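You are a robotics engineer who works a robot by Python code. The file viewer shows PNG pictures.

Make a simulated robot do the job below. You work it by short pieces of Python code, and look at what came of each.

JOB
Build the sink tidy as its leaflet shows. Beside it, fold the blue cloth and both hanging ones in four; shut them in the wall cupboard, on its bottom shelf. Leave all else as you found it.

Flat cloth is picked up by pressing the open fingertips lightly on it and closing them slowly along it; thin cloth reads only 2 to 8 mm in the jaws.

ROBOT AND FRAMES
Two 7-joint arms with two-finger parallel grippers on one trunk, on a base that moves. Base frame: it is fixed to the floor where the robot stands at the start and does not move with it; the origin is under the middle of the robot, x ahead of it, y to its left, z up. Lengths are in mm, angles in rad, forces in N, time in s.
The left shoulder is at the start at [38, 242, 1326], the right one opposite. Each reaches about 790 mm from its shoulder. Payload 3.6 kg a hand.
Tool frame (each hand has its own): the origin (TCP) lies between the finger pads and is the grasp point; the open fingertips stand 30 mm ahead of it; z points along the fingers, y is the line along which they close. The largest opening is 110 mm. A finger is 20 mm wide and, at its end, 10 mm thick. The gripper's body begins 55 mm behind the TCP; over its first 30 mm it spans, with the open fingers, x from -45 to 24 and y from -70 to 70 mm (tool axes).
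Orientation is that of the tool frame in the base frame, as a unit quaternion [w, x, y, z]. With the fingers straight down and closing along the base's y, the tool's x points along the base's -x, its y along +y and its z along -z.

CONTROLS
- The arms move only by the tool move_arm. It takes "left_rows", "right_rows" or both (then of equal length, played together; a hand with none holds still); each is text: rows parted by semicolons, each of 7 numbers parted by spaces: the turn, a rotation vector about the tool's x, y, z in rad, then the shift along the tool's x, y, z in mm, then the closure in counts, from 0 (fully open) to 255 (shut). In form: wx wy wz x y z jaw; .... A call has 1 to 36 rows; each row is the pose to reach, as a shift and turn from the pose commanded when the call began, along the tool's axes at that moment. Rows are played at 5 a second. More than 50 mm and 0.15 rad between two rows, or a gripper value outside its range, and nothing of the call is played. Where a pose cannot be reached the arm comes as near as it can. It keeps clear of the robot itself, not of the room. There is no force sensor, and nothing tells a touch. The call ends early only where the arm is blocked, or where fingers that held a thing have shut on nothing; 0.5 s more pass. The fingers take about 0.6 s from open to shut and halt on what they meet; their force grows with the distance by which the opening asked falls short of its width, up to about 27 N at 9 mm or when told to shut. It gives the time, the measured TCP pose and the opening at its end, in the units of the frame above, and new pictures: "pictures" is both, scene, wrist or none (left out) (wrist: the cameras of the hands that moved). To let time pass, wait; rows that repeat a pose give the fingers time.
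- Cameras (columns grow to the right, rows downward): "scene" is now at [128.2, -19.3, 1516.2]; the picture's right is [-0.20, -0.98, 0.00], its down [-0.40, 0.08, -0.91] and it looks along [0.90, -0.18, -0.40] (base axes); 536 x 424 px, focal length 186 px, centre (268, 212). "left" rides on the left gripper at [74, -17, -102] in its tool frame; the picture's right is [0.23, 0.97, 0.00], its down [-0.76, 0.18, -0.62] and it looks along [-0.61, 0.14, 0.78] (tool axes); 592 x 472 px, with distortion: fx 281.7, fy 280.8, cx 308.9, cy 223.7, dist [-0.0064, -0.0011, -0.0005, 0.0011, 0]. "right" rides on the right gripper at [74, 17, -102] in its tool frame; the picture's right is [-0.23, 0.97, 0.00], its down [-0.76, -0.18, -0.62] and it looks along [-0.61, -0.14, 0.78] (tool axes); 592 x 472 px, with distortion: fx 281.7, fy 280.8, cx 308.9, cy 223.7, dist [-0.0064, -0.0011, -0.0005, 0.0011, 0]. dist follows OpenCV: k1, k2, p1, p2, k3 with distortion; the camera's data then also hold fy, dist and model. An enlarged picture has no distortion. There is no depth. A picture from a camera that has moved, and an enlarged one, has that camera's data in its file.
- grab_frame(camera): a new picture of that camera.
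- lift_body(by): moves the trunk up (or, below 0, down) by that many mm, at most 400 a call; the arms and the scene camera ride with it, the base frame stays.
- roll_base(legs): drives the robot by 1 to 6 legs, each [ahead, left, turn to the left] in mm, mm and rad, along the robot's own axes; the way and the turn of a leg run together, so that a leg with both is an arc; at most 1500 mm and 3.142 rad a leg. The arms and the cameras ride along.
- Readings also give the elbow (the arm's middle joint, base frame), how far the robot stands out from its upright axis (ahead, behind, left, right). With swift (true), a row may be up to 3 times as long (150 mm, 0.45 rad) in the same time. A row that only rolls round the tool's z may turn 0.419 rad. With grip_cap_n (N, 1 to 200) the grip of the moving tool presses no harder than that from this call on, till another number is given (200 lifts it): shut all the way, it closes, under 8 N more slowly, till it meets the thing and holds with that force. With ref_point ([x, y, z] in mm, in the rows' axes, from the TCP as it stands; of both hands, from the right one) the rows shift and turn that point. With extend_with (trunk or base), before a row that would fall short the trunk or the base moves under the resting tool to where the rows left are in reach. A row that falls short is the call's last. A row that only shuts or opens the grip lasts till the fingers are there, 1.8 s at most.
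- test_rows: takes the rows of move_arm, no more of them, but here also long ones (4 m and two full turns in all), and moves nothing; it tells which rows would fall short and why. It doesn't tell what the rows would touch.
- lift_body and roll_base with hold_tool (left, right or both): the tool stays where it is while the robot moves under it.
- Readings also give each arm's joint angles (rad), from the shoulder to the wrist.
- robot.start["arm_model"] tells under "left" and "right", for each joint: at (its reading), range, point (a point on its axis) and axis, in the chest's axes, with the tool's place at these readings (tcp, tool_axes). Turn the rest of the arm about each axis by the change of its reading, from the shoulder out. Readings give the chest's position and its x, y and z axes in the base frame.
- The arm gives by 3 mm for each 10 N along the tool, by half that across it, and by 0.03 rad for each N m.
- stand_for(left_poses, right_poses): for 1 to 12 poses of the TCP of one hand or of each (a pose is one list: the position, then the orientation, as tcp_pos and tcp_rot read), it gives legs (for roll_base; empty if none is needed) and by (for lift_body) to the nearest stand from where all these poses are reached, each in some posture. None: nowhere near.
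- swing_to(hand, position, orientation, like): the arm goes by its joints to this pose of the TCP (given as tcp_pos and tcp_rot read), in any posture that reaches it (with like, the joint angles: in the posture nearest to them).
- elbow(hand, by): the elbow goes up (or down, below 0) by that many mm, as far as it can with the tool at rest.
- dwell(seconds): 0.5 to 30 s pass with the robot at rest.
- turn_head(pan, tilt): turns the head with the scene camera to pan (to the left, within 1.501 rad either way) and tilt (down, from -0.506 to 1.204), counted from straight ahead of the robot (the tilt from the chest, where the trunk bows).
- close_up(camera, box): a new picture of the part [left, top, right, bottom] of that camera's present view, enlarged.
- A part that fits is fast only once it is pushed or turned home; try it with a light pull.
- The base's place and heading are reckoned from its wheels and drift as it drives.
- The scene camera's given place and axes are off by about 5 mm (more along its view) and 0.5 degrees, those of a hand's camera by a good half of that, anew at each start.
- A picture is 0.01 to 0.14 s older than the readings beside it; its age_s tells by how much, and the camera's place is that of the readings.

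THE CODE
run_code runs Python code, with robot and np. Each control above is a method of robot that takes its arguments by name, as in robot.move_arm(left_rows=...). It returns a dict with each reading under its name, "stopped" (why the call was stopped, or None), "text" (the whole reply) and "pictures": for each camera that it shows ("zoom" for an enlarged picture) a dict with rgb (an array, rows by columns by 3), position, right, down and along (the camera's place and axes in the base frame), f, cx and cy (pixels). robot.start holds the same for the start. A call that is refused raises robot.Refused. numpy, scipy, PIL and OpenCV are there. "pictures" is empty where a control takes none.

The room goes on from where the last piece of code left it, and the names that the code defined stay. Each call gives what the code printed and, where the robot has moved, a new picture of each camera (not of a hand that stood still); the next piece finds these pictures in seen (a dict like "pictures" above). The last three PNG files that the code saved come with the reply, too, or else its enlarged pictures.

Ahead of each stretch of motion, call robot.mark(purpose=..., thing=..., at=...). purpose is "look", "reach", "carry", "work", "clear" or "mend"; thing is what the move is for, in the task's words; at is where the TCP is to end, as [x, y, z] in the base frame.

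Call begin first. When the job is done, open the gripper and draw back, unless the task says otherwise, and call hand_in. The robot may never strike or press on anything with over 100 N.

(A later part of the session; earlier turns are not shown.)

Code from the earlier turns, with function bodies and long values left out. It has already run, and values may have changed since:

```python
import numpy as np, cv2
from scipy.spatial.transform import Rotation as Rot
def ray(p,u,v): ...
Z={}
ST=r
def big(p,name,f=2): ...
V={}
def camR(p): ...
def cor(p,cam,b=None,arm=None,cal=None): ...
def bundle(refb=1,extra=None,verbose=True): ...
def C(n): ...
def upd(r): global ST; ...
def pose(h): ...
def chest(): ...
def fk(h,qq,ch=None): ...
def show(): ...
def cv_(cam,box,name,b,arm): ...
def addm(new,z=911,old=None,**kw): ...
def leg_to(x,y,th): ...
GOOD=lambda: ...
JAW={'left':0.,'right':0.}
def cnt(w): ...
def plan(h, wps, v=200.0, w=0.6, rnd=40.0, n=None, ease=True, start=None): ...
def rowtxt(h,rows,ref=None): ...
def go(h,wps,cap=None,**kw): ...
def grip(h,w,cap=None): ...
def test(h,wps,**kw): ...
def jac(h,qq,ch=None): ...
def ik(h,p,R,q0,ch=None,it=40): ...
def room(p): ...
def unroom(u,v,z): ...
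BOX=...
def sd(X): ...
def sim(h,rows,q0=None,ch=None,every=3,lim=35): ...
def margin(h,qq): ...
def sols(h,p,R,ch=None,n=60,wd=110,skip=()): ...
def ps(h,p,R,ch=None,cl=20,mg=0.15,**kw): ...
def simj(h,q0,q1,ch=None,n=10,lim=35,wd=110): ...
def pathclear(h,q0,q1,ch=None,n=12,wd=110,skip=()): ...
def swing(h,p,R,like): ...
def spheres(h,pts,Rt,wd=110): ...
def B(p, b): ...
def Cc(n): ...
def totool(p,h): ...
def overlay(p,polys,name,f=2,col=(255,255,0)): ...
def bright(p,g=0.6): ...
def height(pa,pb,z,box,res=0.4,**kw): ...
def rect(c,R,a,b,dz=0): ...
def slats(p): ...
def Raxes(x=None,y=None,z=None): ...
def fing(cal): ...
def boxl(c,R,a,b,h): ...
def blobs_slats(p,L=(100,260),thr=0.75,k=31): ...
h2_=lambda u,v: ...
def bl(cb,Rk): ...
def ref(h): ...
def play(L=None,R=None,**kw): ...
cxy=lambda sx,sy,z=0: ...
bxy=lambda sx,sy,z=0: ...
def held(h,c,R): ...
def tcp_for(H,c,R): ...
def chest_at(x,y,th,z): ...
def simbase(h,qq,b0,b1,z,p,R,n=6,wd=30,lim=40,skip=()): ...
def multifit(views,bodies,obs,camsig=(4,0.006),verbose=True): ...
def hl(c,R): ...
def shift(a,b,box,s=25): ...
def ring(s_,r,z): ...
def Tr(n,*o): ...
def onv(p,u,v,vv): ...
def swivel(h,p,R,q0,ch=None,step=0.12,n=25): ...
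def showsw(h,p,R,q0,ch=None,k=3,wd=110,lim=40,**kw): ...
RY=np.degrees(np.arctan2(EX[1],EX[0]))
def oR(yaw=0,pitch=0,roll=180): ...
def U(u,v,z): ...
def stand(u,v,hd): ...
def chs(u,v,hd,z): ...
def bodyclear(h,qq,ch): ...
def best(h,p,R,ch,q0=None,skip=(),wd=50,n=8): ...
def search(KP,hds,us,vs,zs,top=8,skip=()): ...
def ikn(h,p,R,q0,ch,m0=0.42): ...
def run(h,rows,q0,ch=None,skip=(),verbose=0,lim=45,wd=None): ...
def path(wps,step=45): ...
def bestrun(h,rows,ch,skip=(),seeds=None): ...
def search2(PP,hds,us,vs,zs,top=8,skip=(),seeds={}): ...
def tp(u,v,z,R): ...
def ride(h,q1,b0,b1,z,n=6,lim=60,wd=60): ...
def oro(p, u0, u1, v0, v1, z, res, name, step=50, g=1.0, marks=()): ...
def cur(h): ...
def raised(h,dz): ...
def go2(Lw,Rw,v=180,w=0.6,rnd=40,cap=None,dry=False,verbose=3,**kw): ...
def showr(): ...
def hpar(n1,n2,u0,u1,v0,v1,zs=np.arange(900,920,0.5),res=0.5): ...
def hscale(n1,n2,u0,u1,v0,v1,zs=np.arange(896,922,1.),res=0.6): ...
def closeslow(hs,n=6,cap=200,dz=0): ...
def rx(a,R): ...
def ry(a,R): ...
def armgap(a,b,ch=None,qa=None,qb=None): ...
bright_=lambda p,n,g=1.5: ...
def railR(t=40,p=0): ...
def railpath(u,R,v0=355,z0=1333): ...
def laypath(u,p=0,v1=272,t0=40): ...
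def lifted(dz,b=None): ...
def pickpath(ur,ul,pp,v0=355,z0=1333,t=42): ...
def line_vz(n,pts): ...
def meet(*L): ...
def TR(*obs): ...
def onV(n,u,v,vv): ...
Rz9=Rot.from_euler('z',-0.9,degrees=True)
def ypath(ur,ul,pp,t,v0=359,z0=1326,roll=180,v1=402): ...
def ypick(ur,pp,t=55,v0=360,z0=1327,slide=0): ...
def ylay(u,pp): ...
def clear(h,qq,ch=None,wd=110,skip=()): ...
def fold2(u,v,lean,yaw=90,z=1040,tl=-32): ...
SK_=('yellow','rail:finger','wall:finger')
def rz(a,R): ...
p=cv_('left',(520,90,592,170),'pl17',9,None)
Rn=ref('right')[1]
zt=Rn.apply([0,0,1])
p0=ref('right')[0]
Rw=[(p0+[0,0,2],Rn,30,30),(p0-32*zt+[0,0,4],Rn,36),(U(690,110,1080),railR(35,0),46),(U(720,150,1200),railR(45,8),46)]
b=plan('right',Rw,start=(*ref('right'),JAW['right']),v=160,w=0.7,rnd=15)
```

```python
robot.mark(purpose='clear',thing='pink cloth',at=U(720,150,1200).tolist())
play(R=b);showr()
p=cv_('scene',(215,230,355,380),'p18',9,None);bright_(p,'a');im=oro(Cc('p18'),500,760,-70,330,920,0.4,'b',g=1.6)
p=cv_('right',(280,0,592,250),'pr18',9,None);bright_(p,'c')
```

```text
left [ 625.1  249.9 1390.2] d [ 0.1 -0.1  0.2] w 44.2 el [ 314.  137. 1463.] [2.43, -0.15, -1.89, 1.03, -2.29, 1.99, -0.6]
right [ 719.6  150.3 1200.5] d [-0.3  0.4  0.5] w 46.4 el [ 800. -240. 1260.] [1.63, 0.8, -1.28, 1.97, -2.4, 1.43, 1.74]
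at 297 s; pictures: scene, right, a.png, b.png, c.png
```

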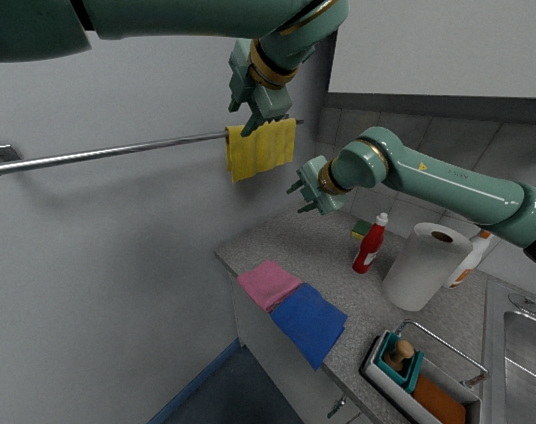

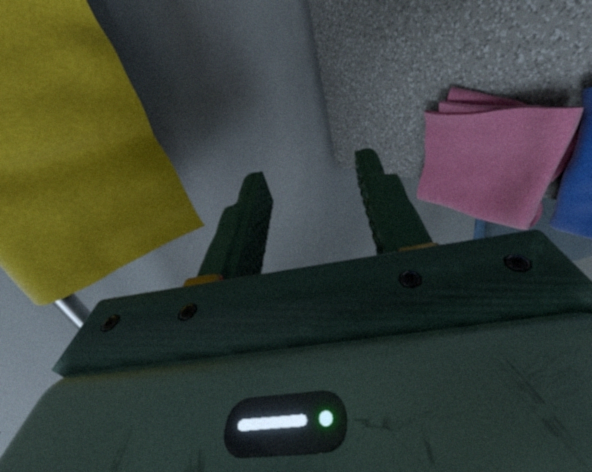

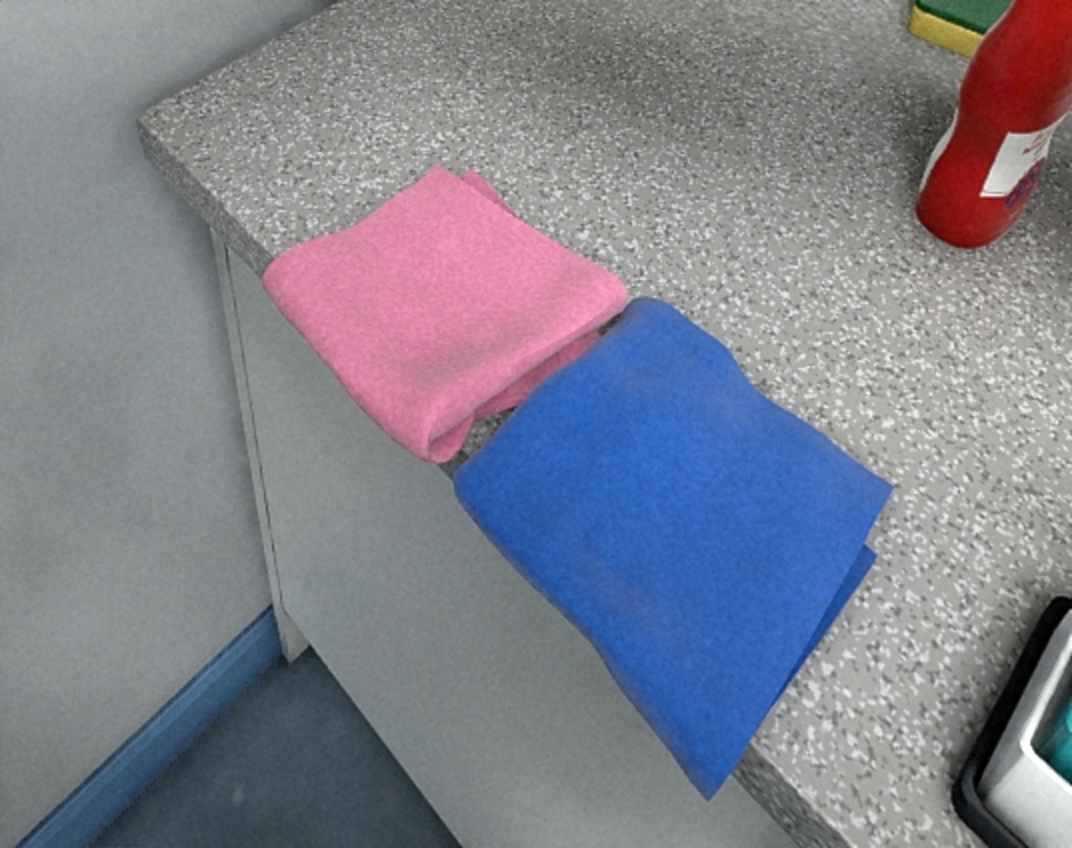

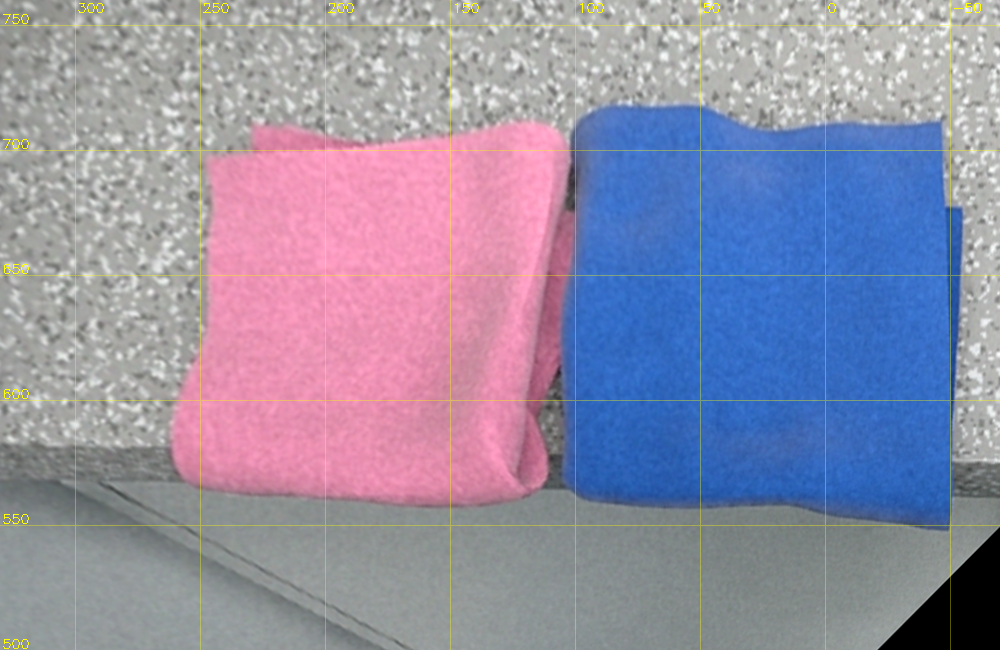

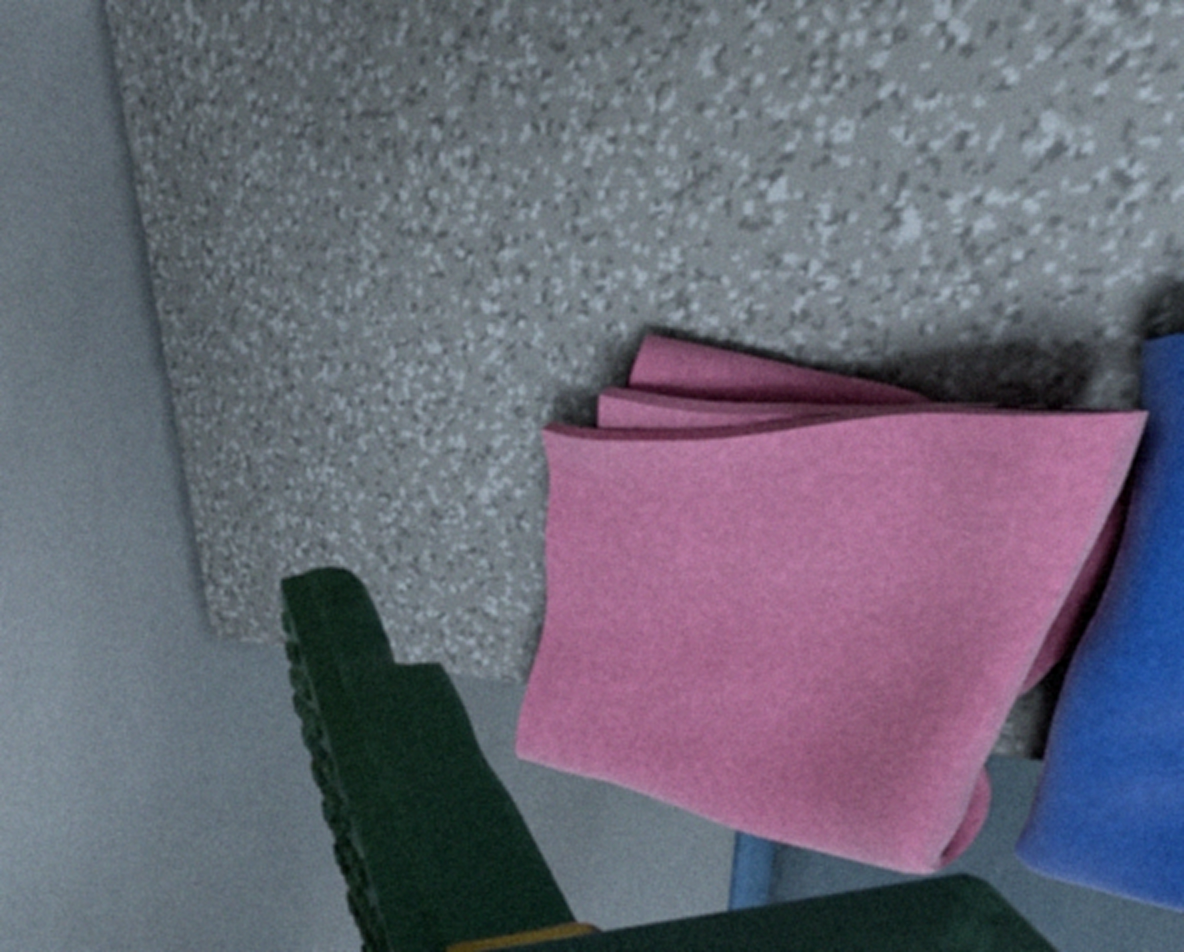

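```python
bnow=np.array(ST['robot x, y, heading']);print(room(np.r_[bnow[:2],0]),np.degrees(bnow[2])-RY)
qL=np.array(ST['left_joint angles']);qR=np.array(ST['right_joint angles'])
for S3,z in(((297,-185,51.5),1285),((300,-175,50),1260),((305,-180,51),1260)):
    ch=chs(*S3,z);print(S3,z)
    for h,q0,P in(('left',qL,ypick(690,10,slide=150)+ylay(585,5)),('right',qR,[(U(720,220,1340),railR(52,12))]+ypick(738,12)+ylay(780,10))):
        pts,Rt,_=jac(h,q0,ch);print(run(h,path([(pts[7],Rot.from_matrix(Rt))]+P,step=50),q0,ch,skip=SK_,verbose=3 if z==1285 else 0)[0])
```

```text
[ 273.9 -179.5    0. ] 51.151215169492026
(297, -185, 51.5) 1285
l 0 [ 647.  250. 1419.] el [ 338.  141. 1484.] [2.4, -0.14, -1.83, 1.03, -2.37, 2.04, -0.63] {'lim': (43, '')}
l 3 [ 681.  320. 1355.] el [ 361.  171. 1431.] [2.19, -0.14, -1.87, 0.93, -2.47, 1.82, -0.55] {'lim': (43, '')}
l 6 [ 587.  348. 1335.] el [ 268.  229. 1462.] [2.3, 0.21, -1.96, 1.48, -2.45, 1.8, -0.34] {}
l 9 [ 530.  269. 1361.] el [ 225.  207. 1508.] [2.5, 0.28, -1.92, 1.81, -2.37, 1.96, -0.24] {}
l 12 [ 532.  239. 1266.] el [ 258.  225. 1474.] [2.35, 0.23, -1.94, 1.96, -2.45, 1.96, 0.01] {}
l 15 [ 547.  283. 1141.] el [ 291.  244. 1419.] [2.16, 0.17, -2.18, 1.87, -2.47, 1.66, 0.27] {}
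l 18 [ 582.  377. 1051.] el [ 313.  263. 1325.] [1.84, 0.15, -2.2, 1.39, -2.51, 1.47, 0.1] {'wall': (36, 'body'), 'rail': (25, 'upper')}
l 21 [582. 327. 993.] el [ 323.  259. 1295.] [1.75, 0.12, -2.18, 1.41, -2.46, 1.44, 0.19] {'rail': (33, 'upper')}
l 23 [582. 275. 948.] el [ 332.  253. 1266.] [1.65, 0.09, -2.15, 1.43, -2.45, 1.42, 0.25] {}
(25, 'rail:upper', 18)
r 0 [ 743.  152. 1229.] el [ 826. -238. 1287.] [1.63, 0.8, -1.28, 1.97, -2.4, 1.43, 1.74] {}
r 3 [ 720.  220. 1340.] el [ 797. -167. 1343.] [1.84, 0.55, -1.26, 1.71, -2.45, 1.52, 1.76] {'cupboard': (33, 'upper')}
r 6 [ 728.  320. 1355.] el [ 747.  -92. 1347.] [1.83, 0.26, -1.25, 1.23, -2.44, 1.35, 1.64] {}
r 9 [ 726.  269. 1361.] el [ 777. -131. 1348.] [1.84, 0.41, -1.25, 1.48, -2.45, 1.44, 1.71] {'cupboard': (44, 'upper')}
r 12 [ 728.  239. 1266.] el [ 801. -167. 1326.] [1.79, 0.56, -1.44, 1.72, -2.46, 1.3, 1.92] {}
r 15 [ 742.  283. 1141.] el [ 784. -131. 1289.] [1.68, 0.44, -1.66, 1.5, -2.45, 1.02, 2.03] {}
r 18 [ 775.  377. 1051.] el [ 683.  -35. 1227.] [1.47, -0.01, -1.55, 0.55, -2.05, 0.74, 1.44] {'wall': (33, 'body'), 'reach': (30, '')}
r 21 [775. 327. 993.] el [ 718.  -65. 1212.] [1.43, 0.14, -1.66, 0.81, -2.16, 0.83, 1.59] {}
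r 23 [775. 275. 948.] el [ 743.  -92. 1203.] [1.41, 0.25, -1.74, 1.0, -2.22, 0.9, 1.67] {}
(30, 'reach:', 18)
(300, -175, 50) 1260
(5, 'rail:upper', 17)
(33, 'wall:body', 19)
(305, -180, 51) 1260
(10, 'rail:upper', 17)
(33, 'wall:body', 19)
at 297 s; pictures: none, as the robot has not moved
```

```python
def ylay(u,pp): return [tp(u,v,z,railR(a,pp)) for v,z,a in[(396,1030,55),(362,988,48),(322,950,38),(288,922,30)]]
for z in(1260,1285):
    ch=chest_at(*bnow,z) if z!=1260 else chest();print(z)
    for h,q0,P in(('left',qL,ypick(692,12,slide=140)+ylay(587,5)),('right',qR,[(U(720,220,1340),railR(52,12))]+ypick(748,13)+ylay(782,14))):
        pts,Rt,_=jac(h,q0,ch);print(run(h,path([(pts[7],Rot.from_matrix(Rt))]+P,step=50),q0,ch,skip=SK_,verbose=3 if z==1260 else 0)[0])
```

```text
1260
l 0 [ 625.  249. 1391.] el [ 316.  143. 1458.] [2.4, -0.14, -1.83, 1.03, -2.37, 2.04, -0.63] {'lim': (43, '')}
l 3 [ 682.  320. 1355.] el [ 361.  145. 1396.] [2.17, -0.25, -1.81, 0.66, -2.47, 1.77, -0.69] {'lim': (20, '')}
l 6 [ 596.  348. 1335.] el [ 268.  218. 1433.] [2.28, 0.13, -1.9, 1.3, -2.44, 1.78, -0.44] {'rail': (43, 'body')}
l 9 [ 540.  269. 1361.] el [ 223.  201. 1480.] [2.48, 0.21, -1.88, 1.65, -2.37, 1.95, -0.33] {}
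l 12 [ 542.  239. 1266.] el [ 250.  218. 1448.] [2.34, 0.18, -1.89, 1.82, -2.44, 1.95, -0.08] {}
l 15 [ 554.  282. 1140.] el [ 284.  230. 1400.] [2.18, 0.11, -2.16, 1.77, -2.45, 1.66, 0.22] {}
l 18 [ 584.  372. 1047.] el [ 323.  236. 1309.] [1.89, 0.01, -2.3, 1.33, -2.57, 1.54, 0.16] {'lim': (44, '')}
l 21 [584. 304. 974.] el [ 324.  241. 1269.] [1.75, 0.03, -2.17, 1.35, -2.45, 1.48, 0.18] {}
l 22 [584. 273. 948.] el [ 322.  243. 1251.] [1.69, 0.04, -2.11, 1.35, -2.38, 1.45, 0.17] {}
(14, 'lim:', 4)
r 0 [ 719.  150. 1201.] el [ 800. -241. 1260.] [1.63, 0.8, -1.28, 1.97, -2.4, 1.43, 1.74] {}
r 3 [ 720.  202. 1305.] el [ 782. -188. 1311.] [1.82, 0.62, -1.25, 1.72, -2.38, 1.51, 1.68] {}
r 6 [ 729.  292. 1375.] el [ 730. -112. 1346.] [1.92, 0.31, -1.23, 1.21, -2.37, 1.41, 1.54] {}
r 9 [ 735.  312. 1361.] el [ 721.  -98. 1339.] [1.89, 0.26, -1.23, 1.12, -2.37, 1.36, 1.52] {'cupboard': (44, 'cam')}
r 12 [ 736.  233. 1313.] el [ 774. -168. 1309.] [1.81, 0.55, -1.25, 1.59, -2.42, 1.43, 1.68] {}
r 15 [ 740.  252. 1171.] el [ 775. -163. 1275.] [1.72, 0.55, -1.54, 1.6, -2.44, 1.16, 1.9] {}
r 18 [ 766.  342. 1078.] el [ 728.  -93. 1222.] [1.55, 0.27, -1.61, 1.07, -2.42, 0.74, 1.96] {}
r 21 [ 775.  340. 1007.] el [ 708.  -79. 1193.] [1.46, 0.19, -1.64, 0.89, -2.33, 0.68, 1.84] {}
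r 24 [775. 273. 947.] el [ 723.  -95. 1195.] [1.47, 0.26, -1.77, 1.01, -2.25, 0.94, 1.69] {'counter': (43, 'body')}
(39, 'cupboard:cam', 8)
1285
(26, 'lim:', 4)
(39, 'cupboard:cam', 7)
at 297 s; pictures: none, as the robot has not moved
```

```python
cv_('left',(200,40,440,280),'yl1',9,None);cv_('right',(0,180,240,370),'yr1',9,None)
RLy=Rz9*railR(52,12);zl=RLy.apply([0,0,1]);cL=U(690,364,1330)
a=plan('left',[(cL-75*zl,RLy,46)],start=(*ref('left'),JAW['left']),v=140)
robot.mark(purpose='reach',thing='yellow cloth',at=(cL-16*zl).tolist())
play(L=a);showr()
p=cv_('left',(200,40,440,280),'yl2',9,None);bright_(p,'a',1.1);bright_(Z['yl1'],'b',1.1);bright_(Z['yr1'],'c',1.4)
```

```text
left [ 673.6  306.  1374.7] d [ 0.1 -0.4 -0.5] w 44.2 el [ 352.  139. 1417.] [2.26, -0.24, -1.88, 0.67, -2.3, 1.77, -0.7]
right [ 719.5  150.  1200. ] d [-0.5  0.1  0. ] w 46.4 el [ 800. -241. 1260.] [1.63, 0.8, -1.28, 1.97, -2.4, 1.43, 1.74]
at 298 s; pictures: scene, left, a.png, b.png, c.png
```

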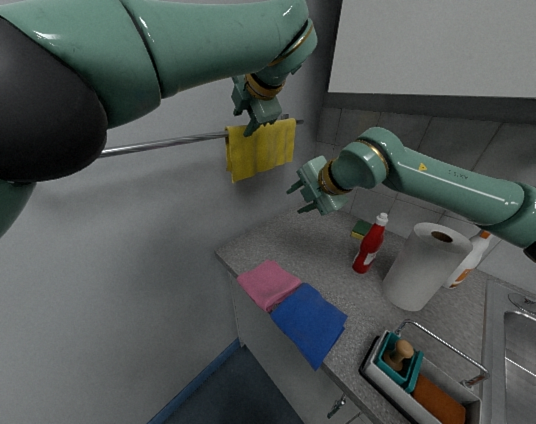

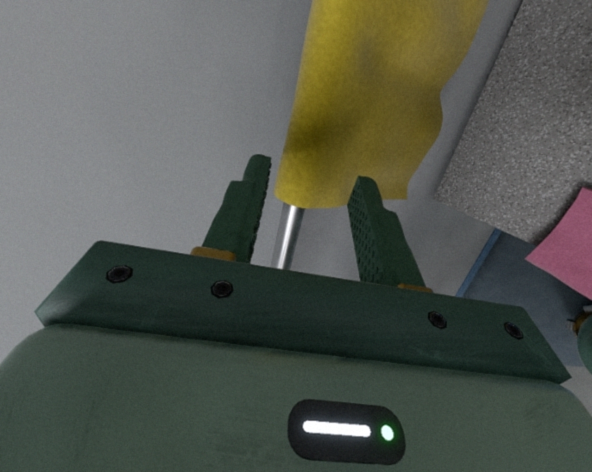

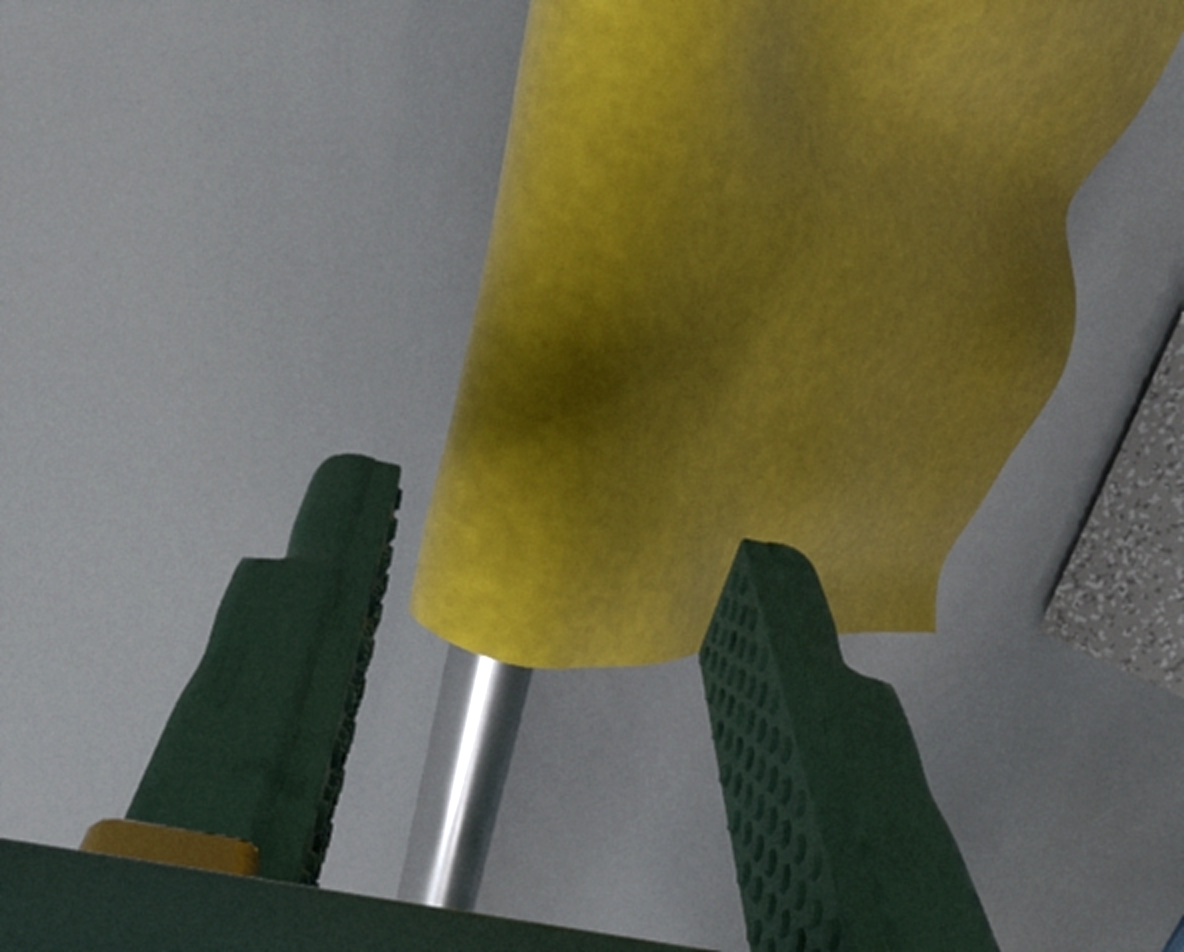

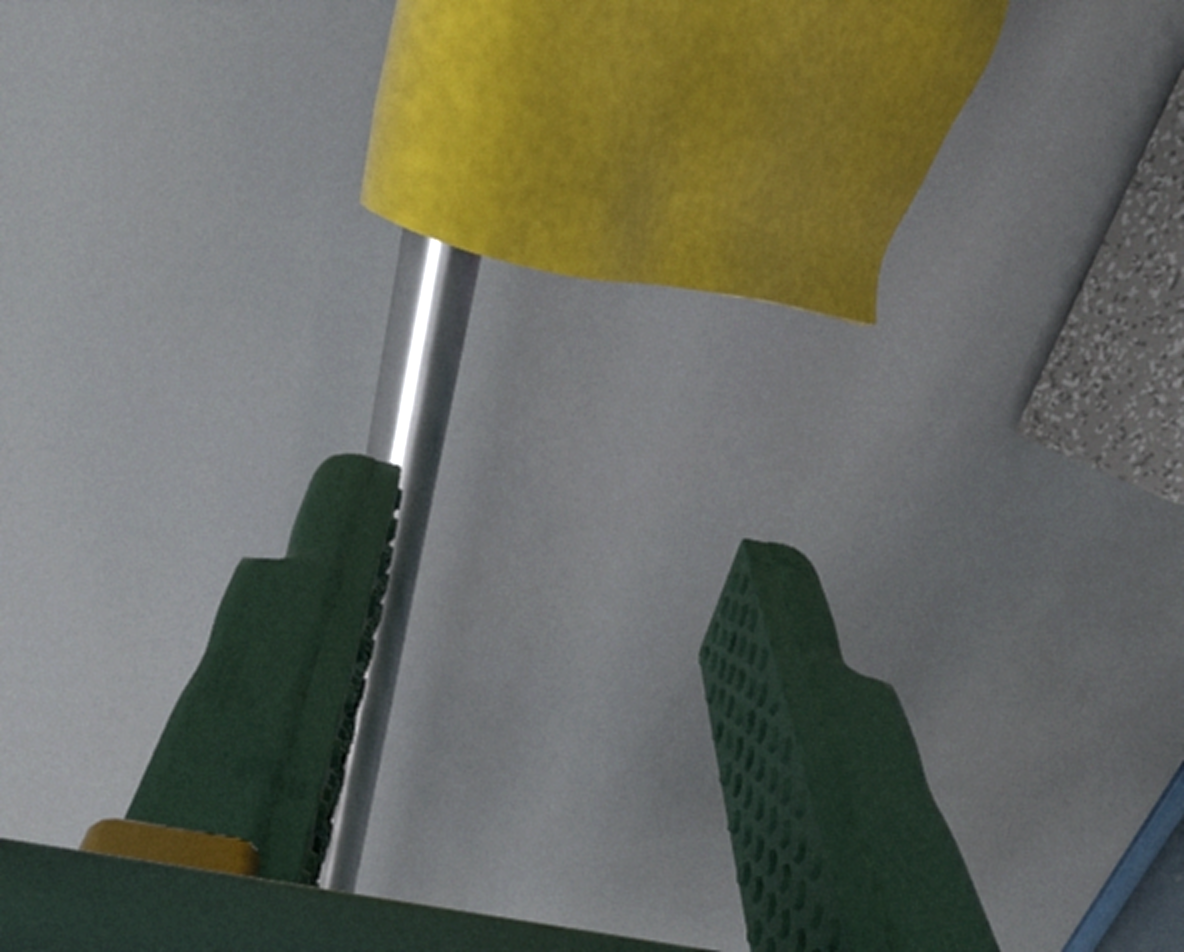

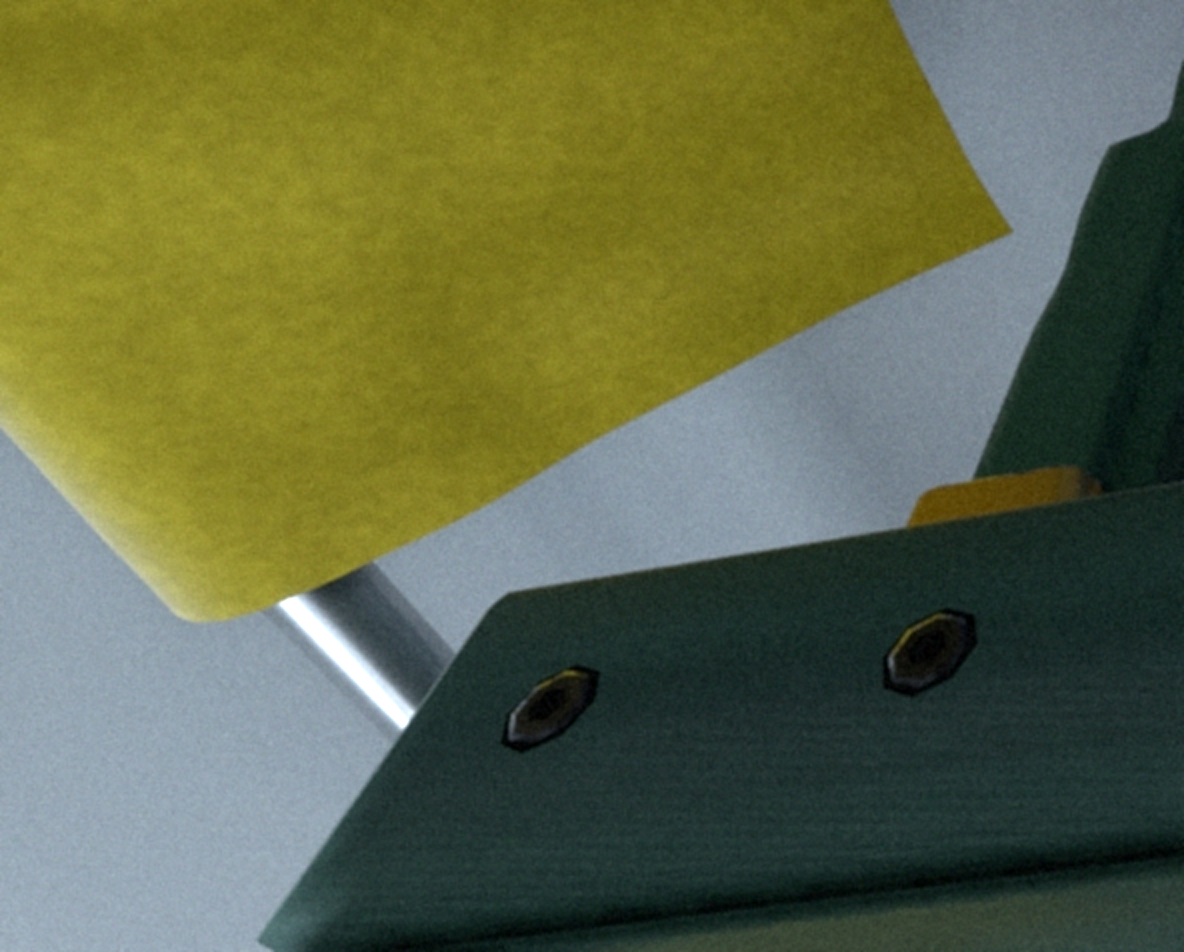

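```python
from scipy.optimize import least_squares
def railfit(obs,u0,prior=(-0.012,0.0),w=300):
    rays=[]
    for n,pts in obs:
        for (u,v),s in pts: o,d=ray(Cc(n),*h2_(u,v));rays.append((room(o),room(d),s))
    def f(x):
        c=np.array([u0,x[0],x[1]]);a=np.array([1,x[2],x[3]]);a/=np.linalg.norm(a);r=[]
        for o,d,s in rays:
            n=np.cross(a,d);n/=np.linalg.norm(n);r.append((o-c)@n-8*s)
        return np.r_[r,(x[2]-prior[0])*w,(x[3]-prior[1])*w]
    s=least_squares(f,[362,1328,0,0]);print('rail',s.x.round(4),s.fun.round(2));return s.x
np.set_printoptions(precision=3,suppress=True)
xl=railfit([('yl1',[((402,235),1),((368,450),1),((480,260),-1),((356,885),-1)]),('yl2',[((449,650),1),((399,895),1),((532,672),-1),((474,908),-1)])],680,w=100)
np.set_printoptions(precision=1,suppress=True)
print(TR(('yl1',876,324),('yl2',935,631)),TR(('yl1',361,204),('yl2',412,612)),TR(('yl2',935,631),('yr1',1013,232)))
```

```text
rail [ 367.227 1330.23    -0.015   -0.004] [ 0.03 -0.13  0.07  0.34 -0.19 -0.19 -0.06  0.13 -0.29 -0.35]
(array([ 648.9,  348.2, 1202.5]), array([0.6, 0.6])) (array([ 656.7,  367.5, 1350.2]), array([0.1, 0.1])) (array([ 646.6,  354.3, 1191.8]), array([1.3, 1.3]))
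at 298 s; pictures: none, as the robot has not moved
```

```python
def railpt(x,u,u0=680): return U(u,x[0]+x[2]*(u-u0),x[1]+x[3]*(u-u0))
cL=railpt(xl,691)
a=plan('left',[(cL-52*zl,RLy,52),(cL-15*zl,RLy,52,60)],start=(*ref('left'),JAW['left']),v=100,rnd=10)
r=robot.test_rows(left_rows=rowtxt('left',a,ref('left')));print(r['text'])
if 'every row is in reach' in r['text']:
    play(L=a);showr();show()
    p=cv_('left',(200,60,440,300),'yl3',9,None);bright_(p,'a',1.1)
```

```text
every row is in reach
left [ 687.9  355.  1339.3] d [ 0.1 -0.6  0.1] w 53.2 el [ 377.  135. 1375.] [2.11, -0.32, -1.89, 0.4, -2.3, 1.62, -0.78]
right [ 719.3  150.1 1200. ] d [-0.7  0.2  0. ] w 46.4 el [ 800. -241. 1260.] [1.63, 0.8, -1.28, 1.97, -2.4, 1.43, 1.74]
left [ 717.2  291.2 1339.3] z [0.289, 0.745, -0.601] y [-0.062, -0.612, -0.789] w 53.2 elbow [388.0, 99.8, 1374.9] q [2.11, -0.32, -1.89, 0.4, -2.3, 1.62, -0.78]
right [ 729.9   84.3 1200. ] z [0.2, 0.682, -0.704] y [-0.064, -0.708, -0.704] w 46.4 elbow [775.2, -312.9, 1260.0] q [1.63, 0.8, -1.28, 1.97, -2.4, 1.43, 1.74]
t 300.1 base [256.5, -203.6, 0.802] chest [276.0, -185.0, 1259.9] bow 0.09 trunk [-374.0, 390.0] out [720.0, 320.0, 310.0, 520.0] head [-0.099, 0.6]
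at 300 s; pictures: scene, left, a.png
```

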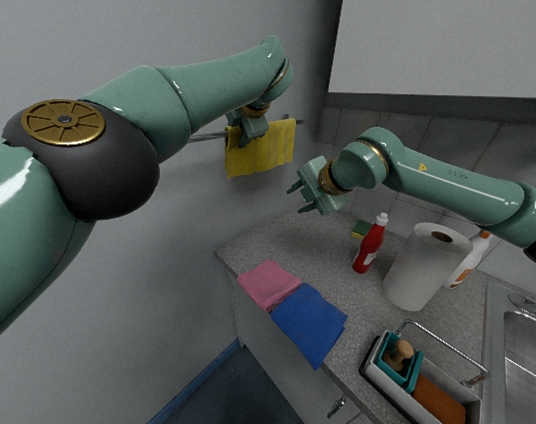

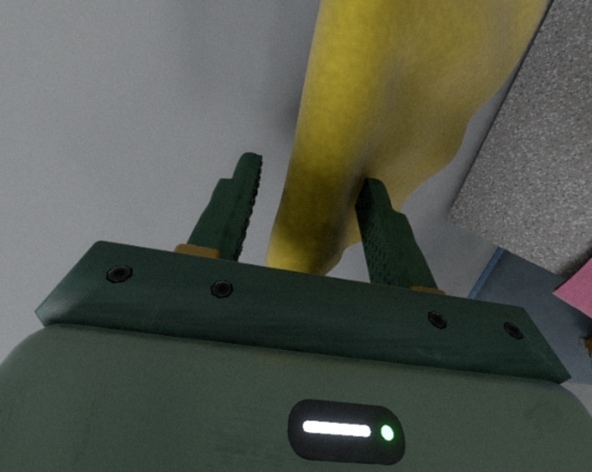

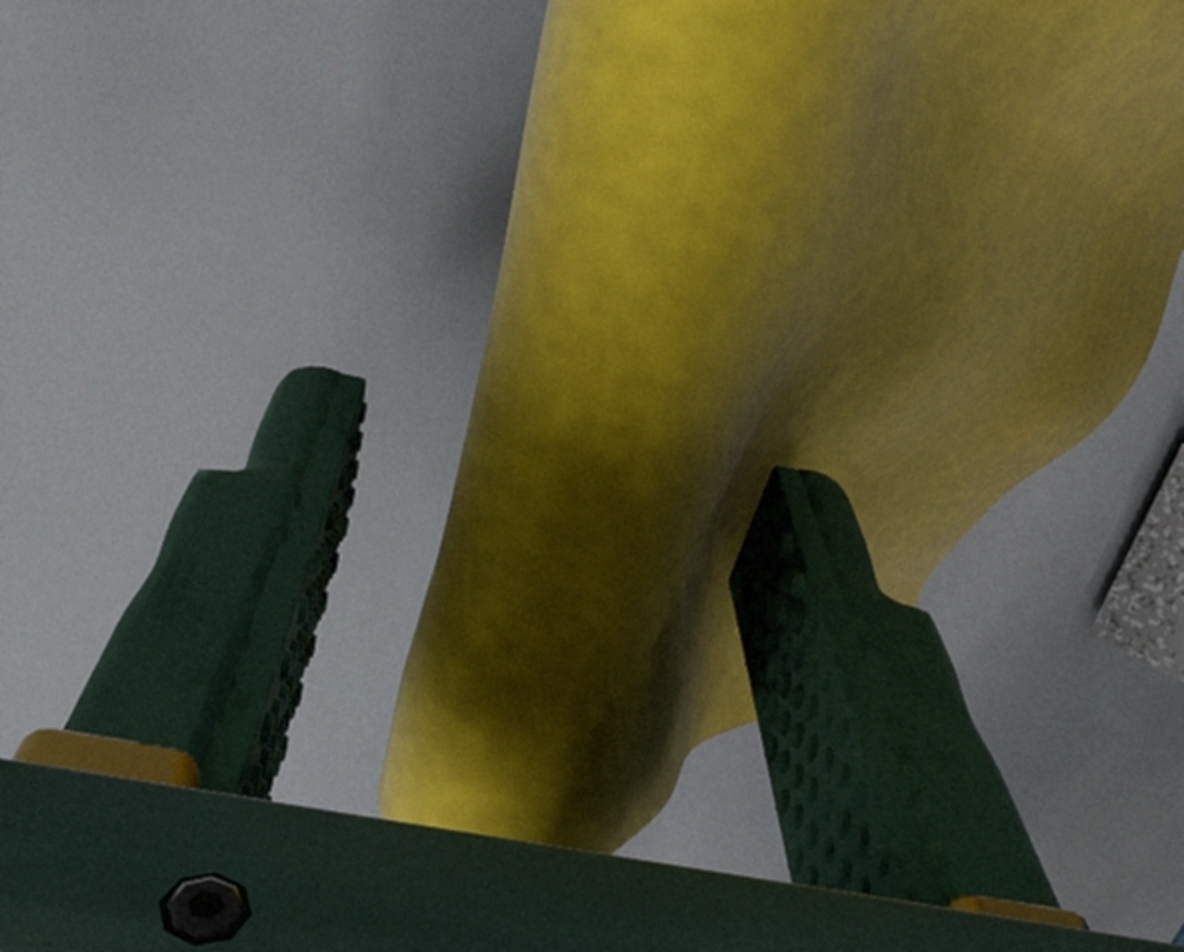

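```python
showr()
a=robot.grab_frame(camera='scene'); b=robot.grab_frame(camera='left'); c=robot.grab_frame(camera='right')
from PIL import Image
for nm,r in (('scene',a),('left',b),('right',c)):
    Image.fromarray(r['pictures'][nm]['rgb']).resize((r['pictures'][nm]['rgb'].shape[1]*2,r['pictures'][nm]['rgb'].shape[0]*2),Image.LANCZOS).save(nm+'_now.png')
```

```text
left [ 687.9  355.  1339.3] d [ 0.1 -0.6  0.1] w 53.2 el [ 377.  135. 1375.] [2.11, -0.32, -1.89, 0.4, -2.3, 1.62, -0.78]
right [ 719.3  150.1 1200. ] d [-0.7  0.2  0. ] w 46.4 el [ 800. -241. 1260.] [1.63, 0.8, -1.28, 1.97, -2.4, 1.43, 1.74]
at 301 s; pictures: scene_now.png, left_now.png, right_now.png
```

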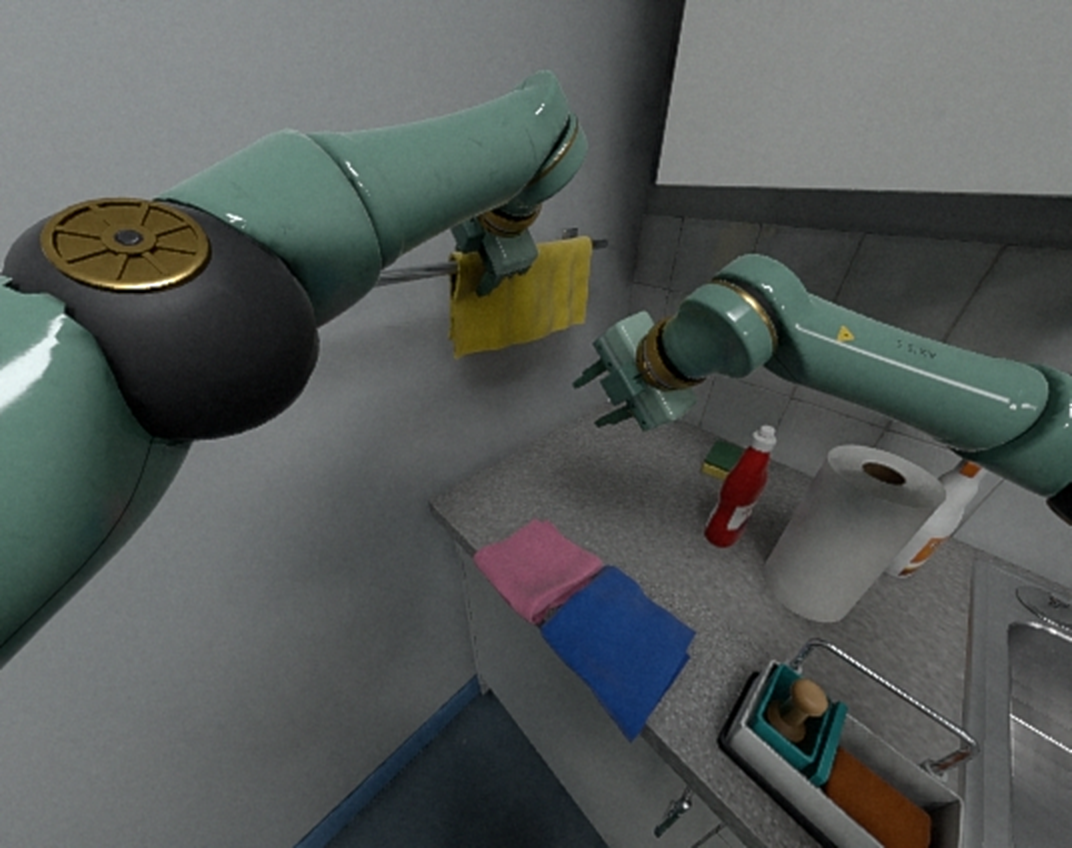

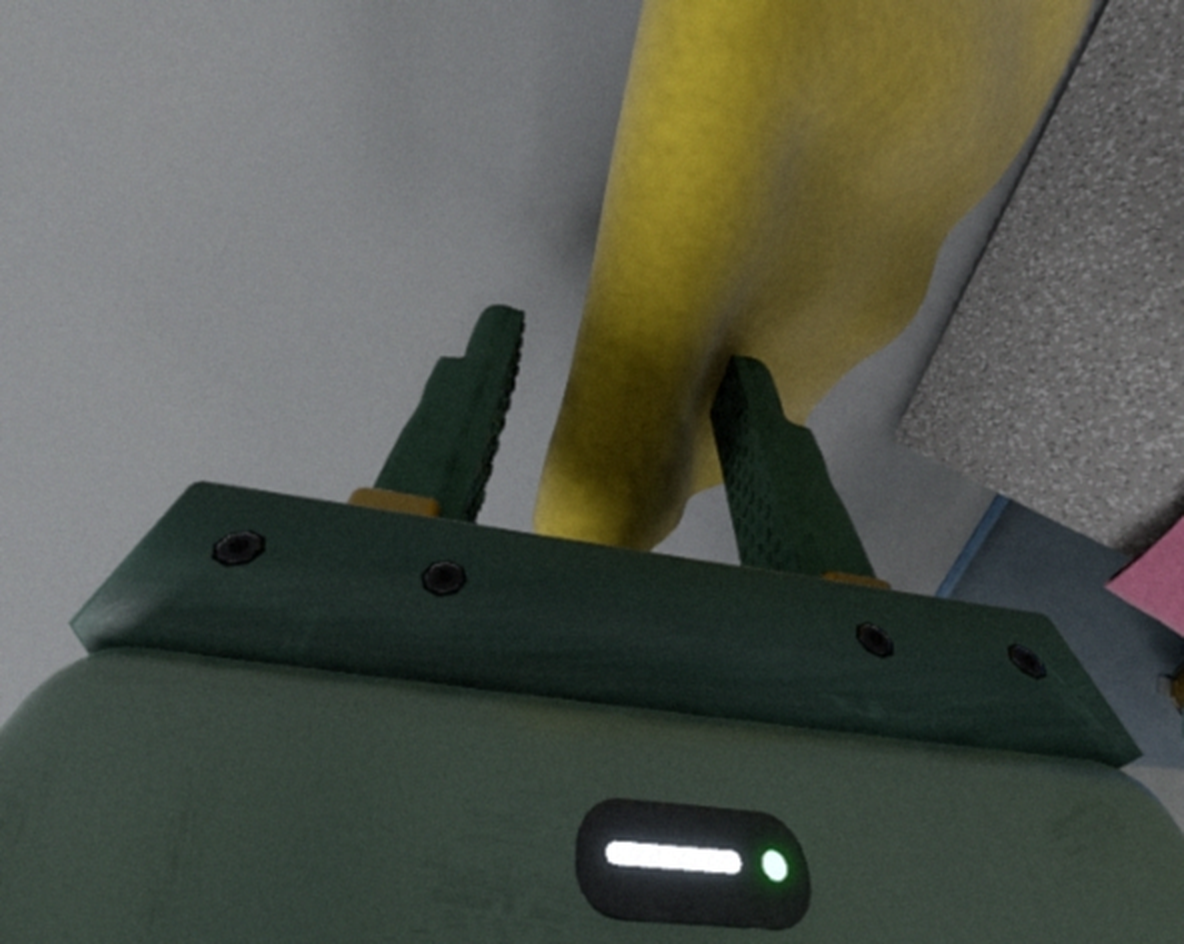

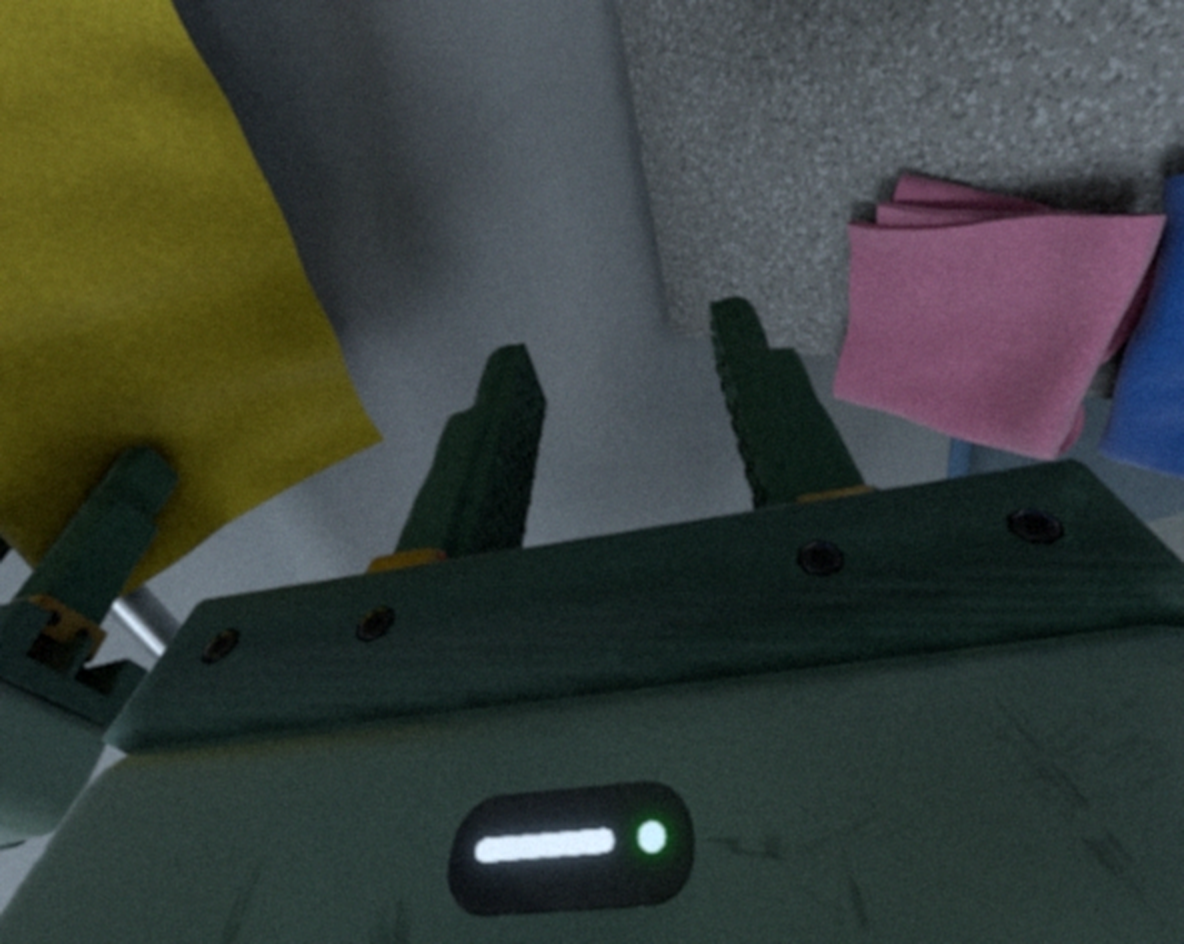

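```python
robot.mark(purpose='reach',thing='yellow cloth',at=[float(x) for x in ref('left')[0]])
r=upd(robot.move_arm(left_rows='0 0 0 0 0 0 255',grip_cap_n=8)); JAW['left']=255
showr()
print(r['text'][-600:])
```

```text
left [ 688.2  354.9 1339.6] d [ 0.4 -0.7  0.4] w 21.8 el [ 380.  132. 1373.] [2.1, -0.33, -1.89, 0.37, -2.29, 1.62, -0.8]
right [ 719.2  149.8 1200.1] d [-0.8 -0.1  0.1] w 46.4 el [ 800. -241. 1260.] [1.63, 0.8, -1.28, 1.97, -2.4, 1.43, 1.74]
t_elbow: [390.0, 96.9, 1372.8]
right_tcp_pos: [729.8, 84.0, 1200.1]
right_tcp_rot: [-0.376, 0.92, -0.068, 0.081]
right_gripper_width: 46.4
right_joint angles: [1.632, 0.805, -1.285, 1.974, -2.4, 1.433, 1.745]
right_elbow: [775.2, -312.9, 1260.0]
left joints allow a turn about the tool's z of: [2.269, -3.84]
trunk travel left (down, up): [-374.0, 390.0]
robot x, y, heading: [256.5, -203.6, 0.802]
stands out: [720.0, 320.0, 310.0, 520.0]
chest position: [275.8, -185.4, 1259.9]
chest axes: [[0.6927, 0.7156, -0.09], [-0.7185, 0.6956, 0.0001], [0.0627, 0.0646, 0.9959]]
head pan, tilt: [-0.099, 0.6]
at 304 s; pictures: scene, left
```

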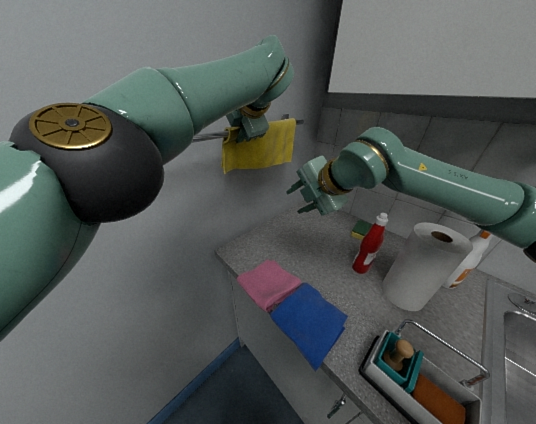

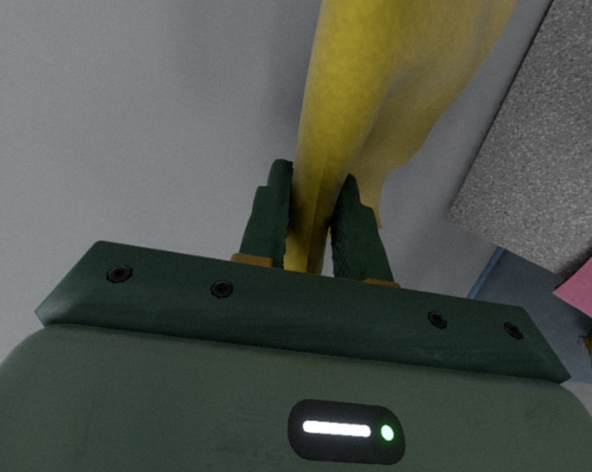

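```python
BOX['yellow']=([517,336,1196],[790,380,1345])
Lw=[(railpt(xl,551)-15*zl,RLy,0)]
for t_,p_ in ((45,13),(50,13),(55,13)):
    RRy=Rz9*railR(t_,p_);zr=RRy.apply([0,0,1]);cR=U(750,362-0.015*150,1325)
    Rw=[(cR-85*zr,RRy,46)]
    print(t_,p_)
    a,b=go2(Lw,Rw,v=70,dry=True,verbose=0)
    Qa,Qb=armgap(a,b)
    rows=path([(cR-85*zr,RRy),(cR-15*zr,RRy),(cR-60*zr,RRy),(cR-60*zr+U(0,-85,0),RRy),(cR-60*zr+U(5,-60,-190),railR(48,13))]+ylay(782,14))
    print(run('right',rows,Qb[-1],skip=('rail','yellow'),verbose=0)[0])
```

```text
45 13
(-26, 'yellow:finger', 0)
(19, 'yellow:finger', 15)
[95, 87, 76, 67, 60, 55, 53, 53, 39, 27, 17, 9, 5, 7, 13, 22, 30, 37, 41, 42] (5, 'cam', 'body')
(12, 'wall:finger', 15)
50 13
(-26, 'yellow:finger', 0)
(22, 'yellow:finger', 15)
[95, 87, 77, 68, 62, 57, 56, 52, 39, 28, 18, 12, 10, 13, 20, 29, 36, 40, 42] (10, 'cam', 'body')
(12, 'wall:finger', 15)
55 13
(-26, 'yellow:finger', 0)
(24, 'yellow:finger', 14)
[95, 87, 77, 69, 63, 60, 59, 52, 40, 29, 21, 16, 16, 20, 27, 36, 40, 41] (16, 'cam', 'body')
(12, 'wall:finger', 15)
at 304 s; pictures: none, as the robot has not moved
```

```python
RRy=Rz9*railR(52,13);zr=RRy.apply([0,0,1]);cR=U(752,362-0.015*152,1325)
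a=plan('left',[(railpt(xl,551)-15*zl,RLy,0)],start=(*ref('left'),255),v=65)
b=plan('right',[(cR-85*zr,RRy,50)],start=(*ref('right'),JAW['right']),v=140)
print(len(a),len(b))
b=[(*ref('right'),JAW['right'])]*8+b
a=a+[a[-1]]*(len(b)-len(a))
Qa,Qb=armgap(a,b)
for h,x in (('left',a),('right',b)):
    print(robot.test_rows(**{h+'_rows':rowtxt(h,x,ref(h))})['text'][:200])
robot.mark(purpose='work',thing='yellow cloth',at=[float(x) for x in a[-1][0]])
r=play(L=a,R=b,grip_cap_n=8)
showr()
```

```text
13 11
[98, 99, 101, 104, 109, 114, 121, 128, 132, 130, 114, 98, 80, 64, 51, 44, 43, 43, 43] (43, 'cam', 'body')
every row is in reach
right hand would fall short: row 15, 16, 17, 18, 19 (row 15: the arm would meet the other arm; short by 5.0 mm and 0.0 rad; the last pose is in reach with the trunk moved by 100.0 mm; with extend_with
left [ 548.7  356.8 1339.2] d [ 0.9 -0.9 -0.5] w 21.8 el [ 218.  240. 1442.] [2.33, 0.3, -1.89, 1.48, -2.41, 1.79, -0.44]
right [ 732.8  295.9 1375.4] d [ 1.   1.1 -0.6] w 49.5 el [ 718. -103. 1356.] [1.95, 0.27, -1.25, 1.11, -2.34, 1.46, 1.47]
at 308 s; pictures: scene, right, left
```

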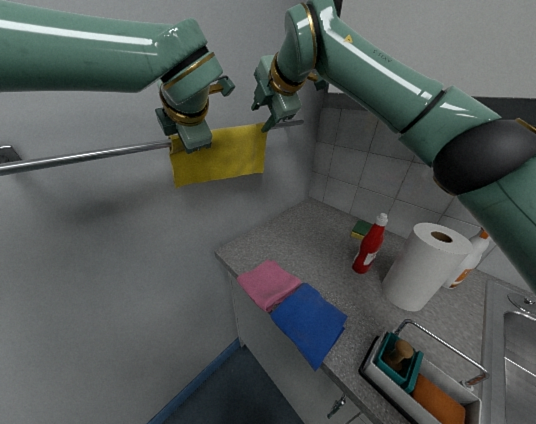

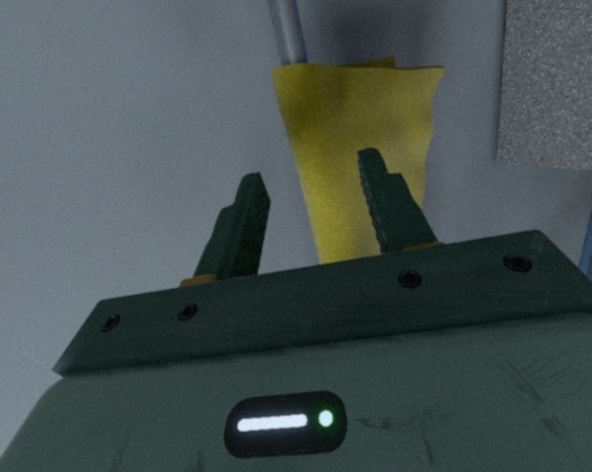

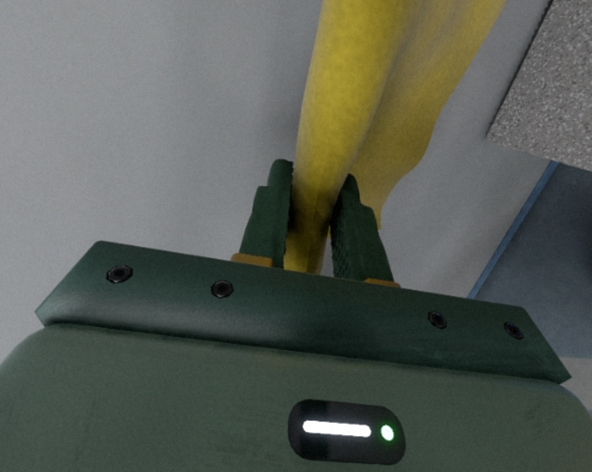

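```python
p=cv_('right',(200,0,460,200),'yr2',9,None); big(p,'a',2)
print(p['rgb'].shape)
p2=cv_('scene',(150,90,320,210),'ys2',9,None); big(p2,'b',2)
big(V['yr1'][0],'c',2)
```

```text
(476, 592, 3)
at 308 s; pictures: a.png, b.png, c.png
```

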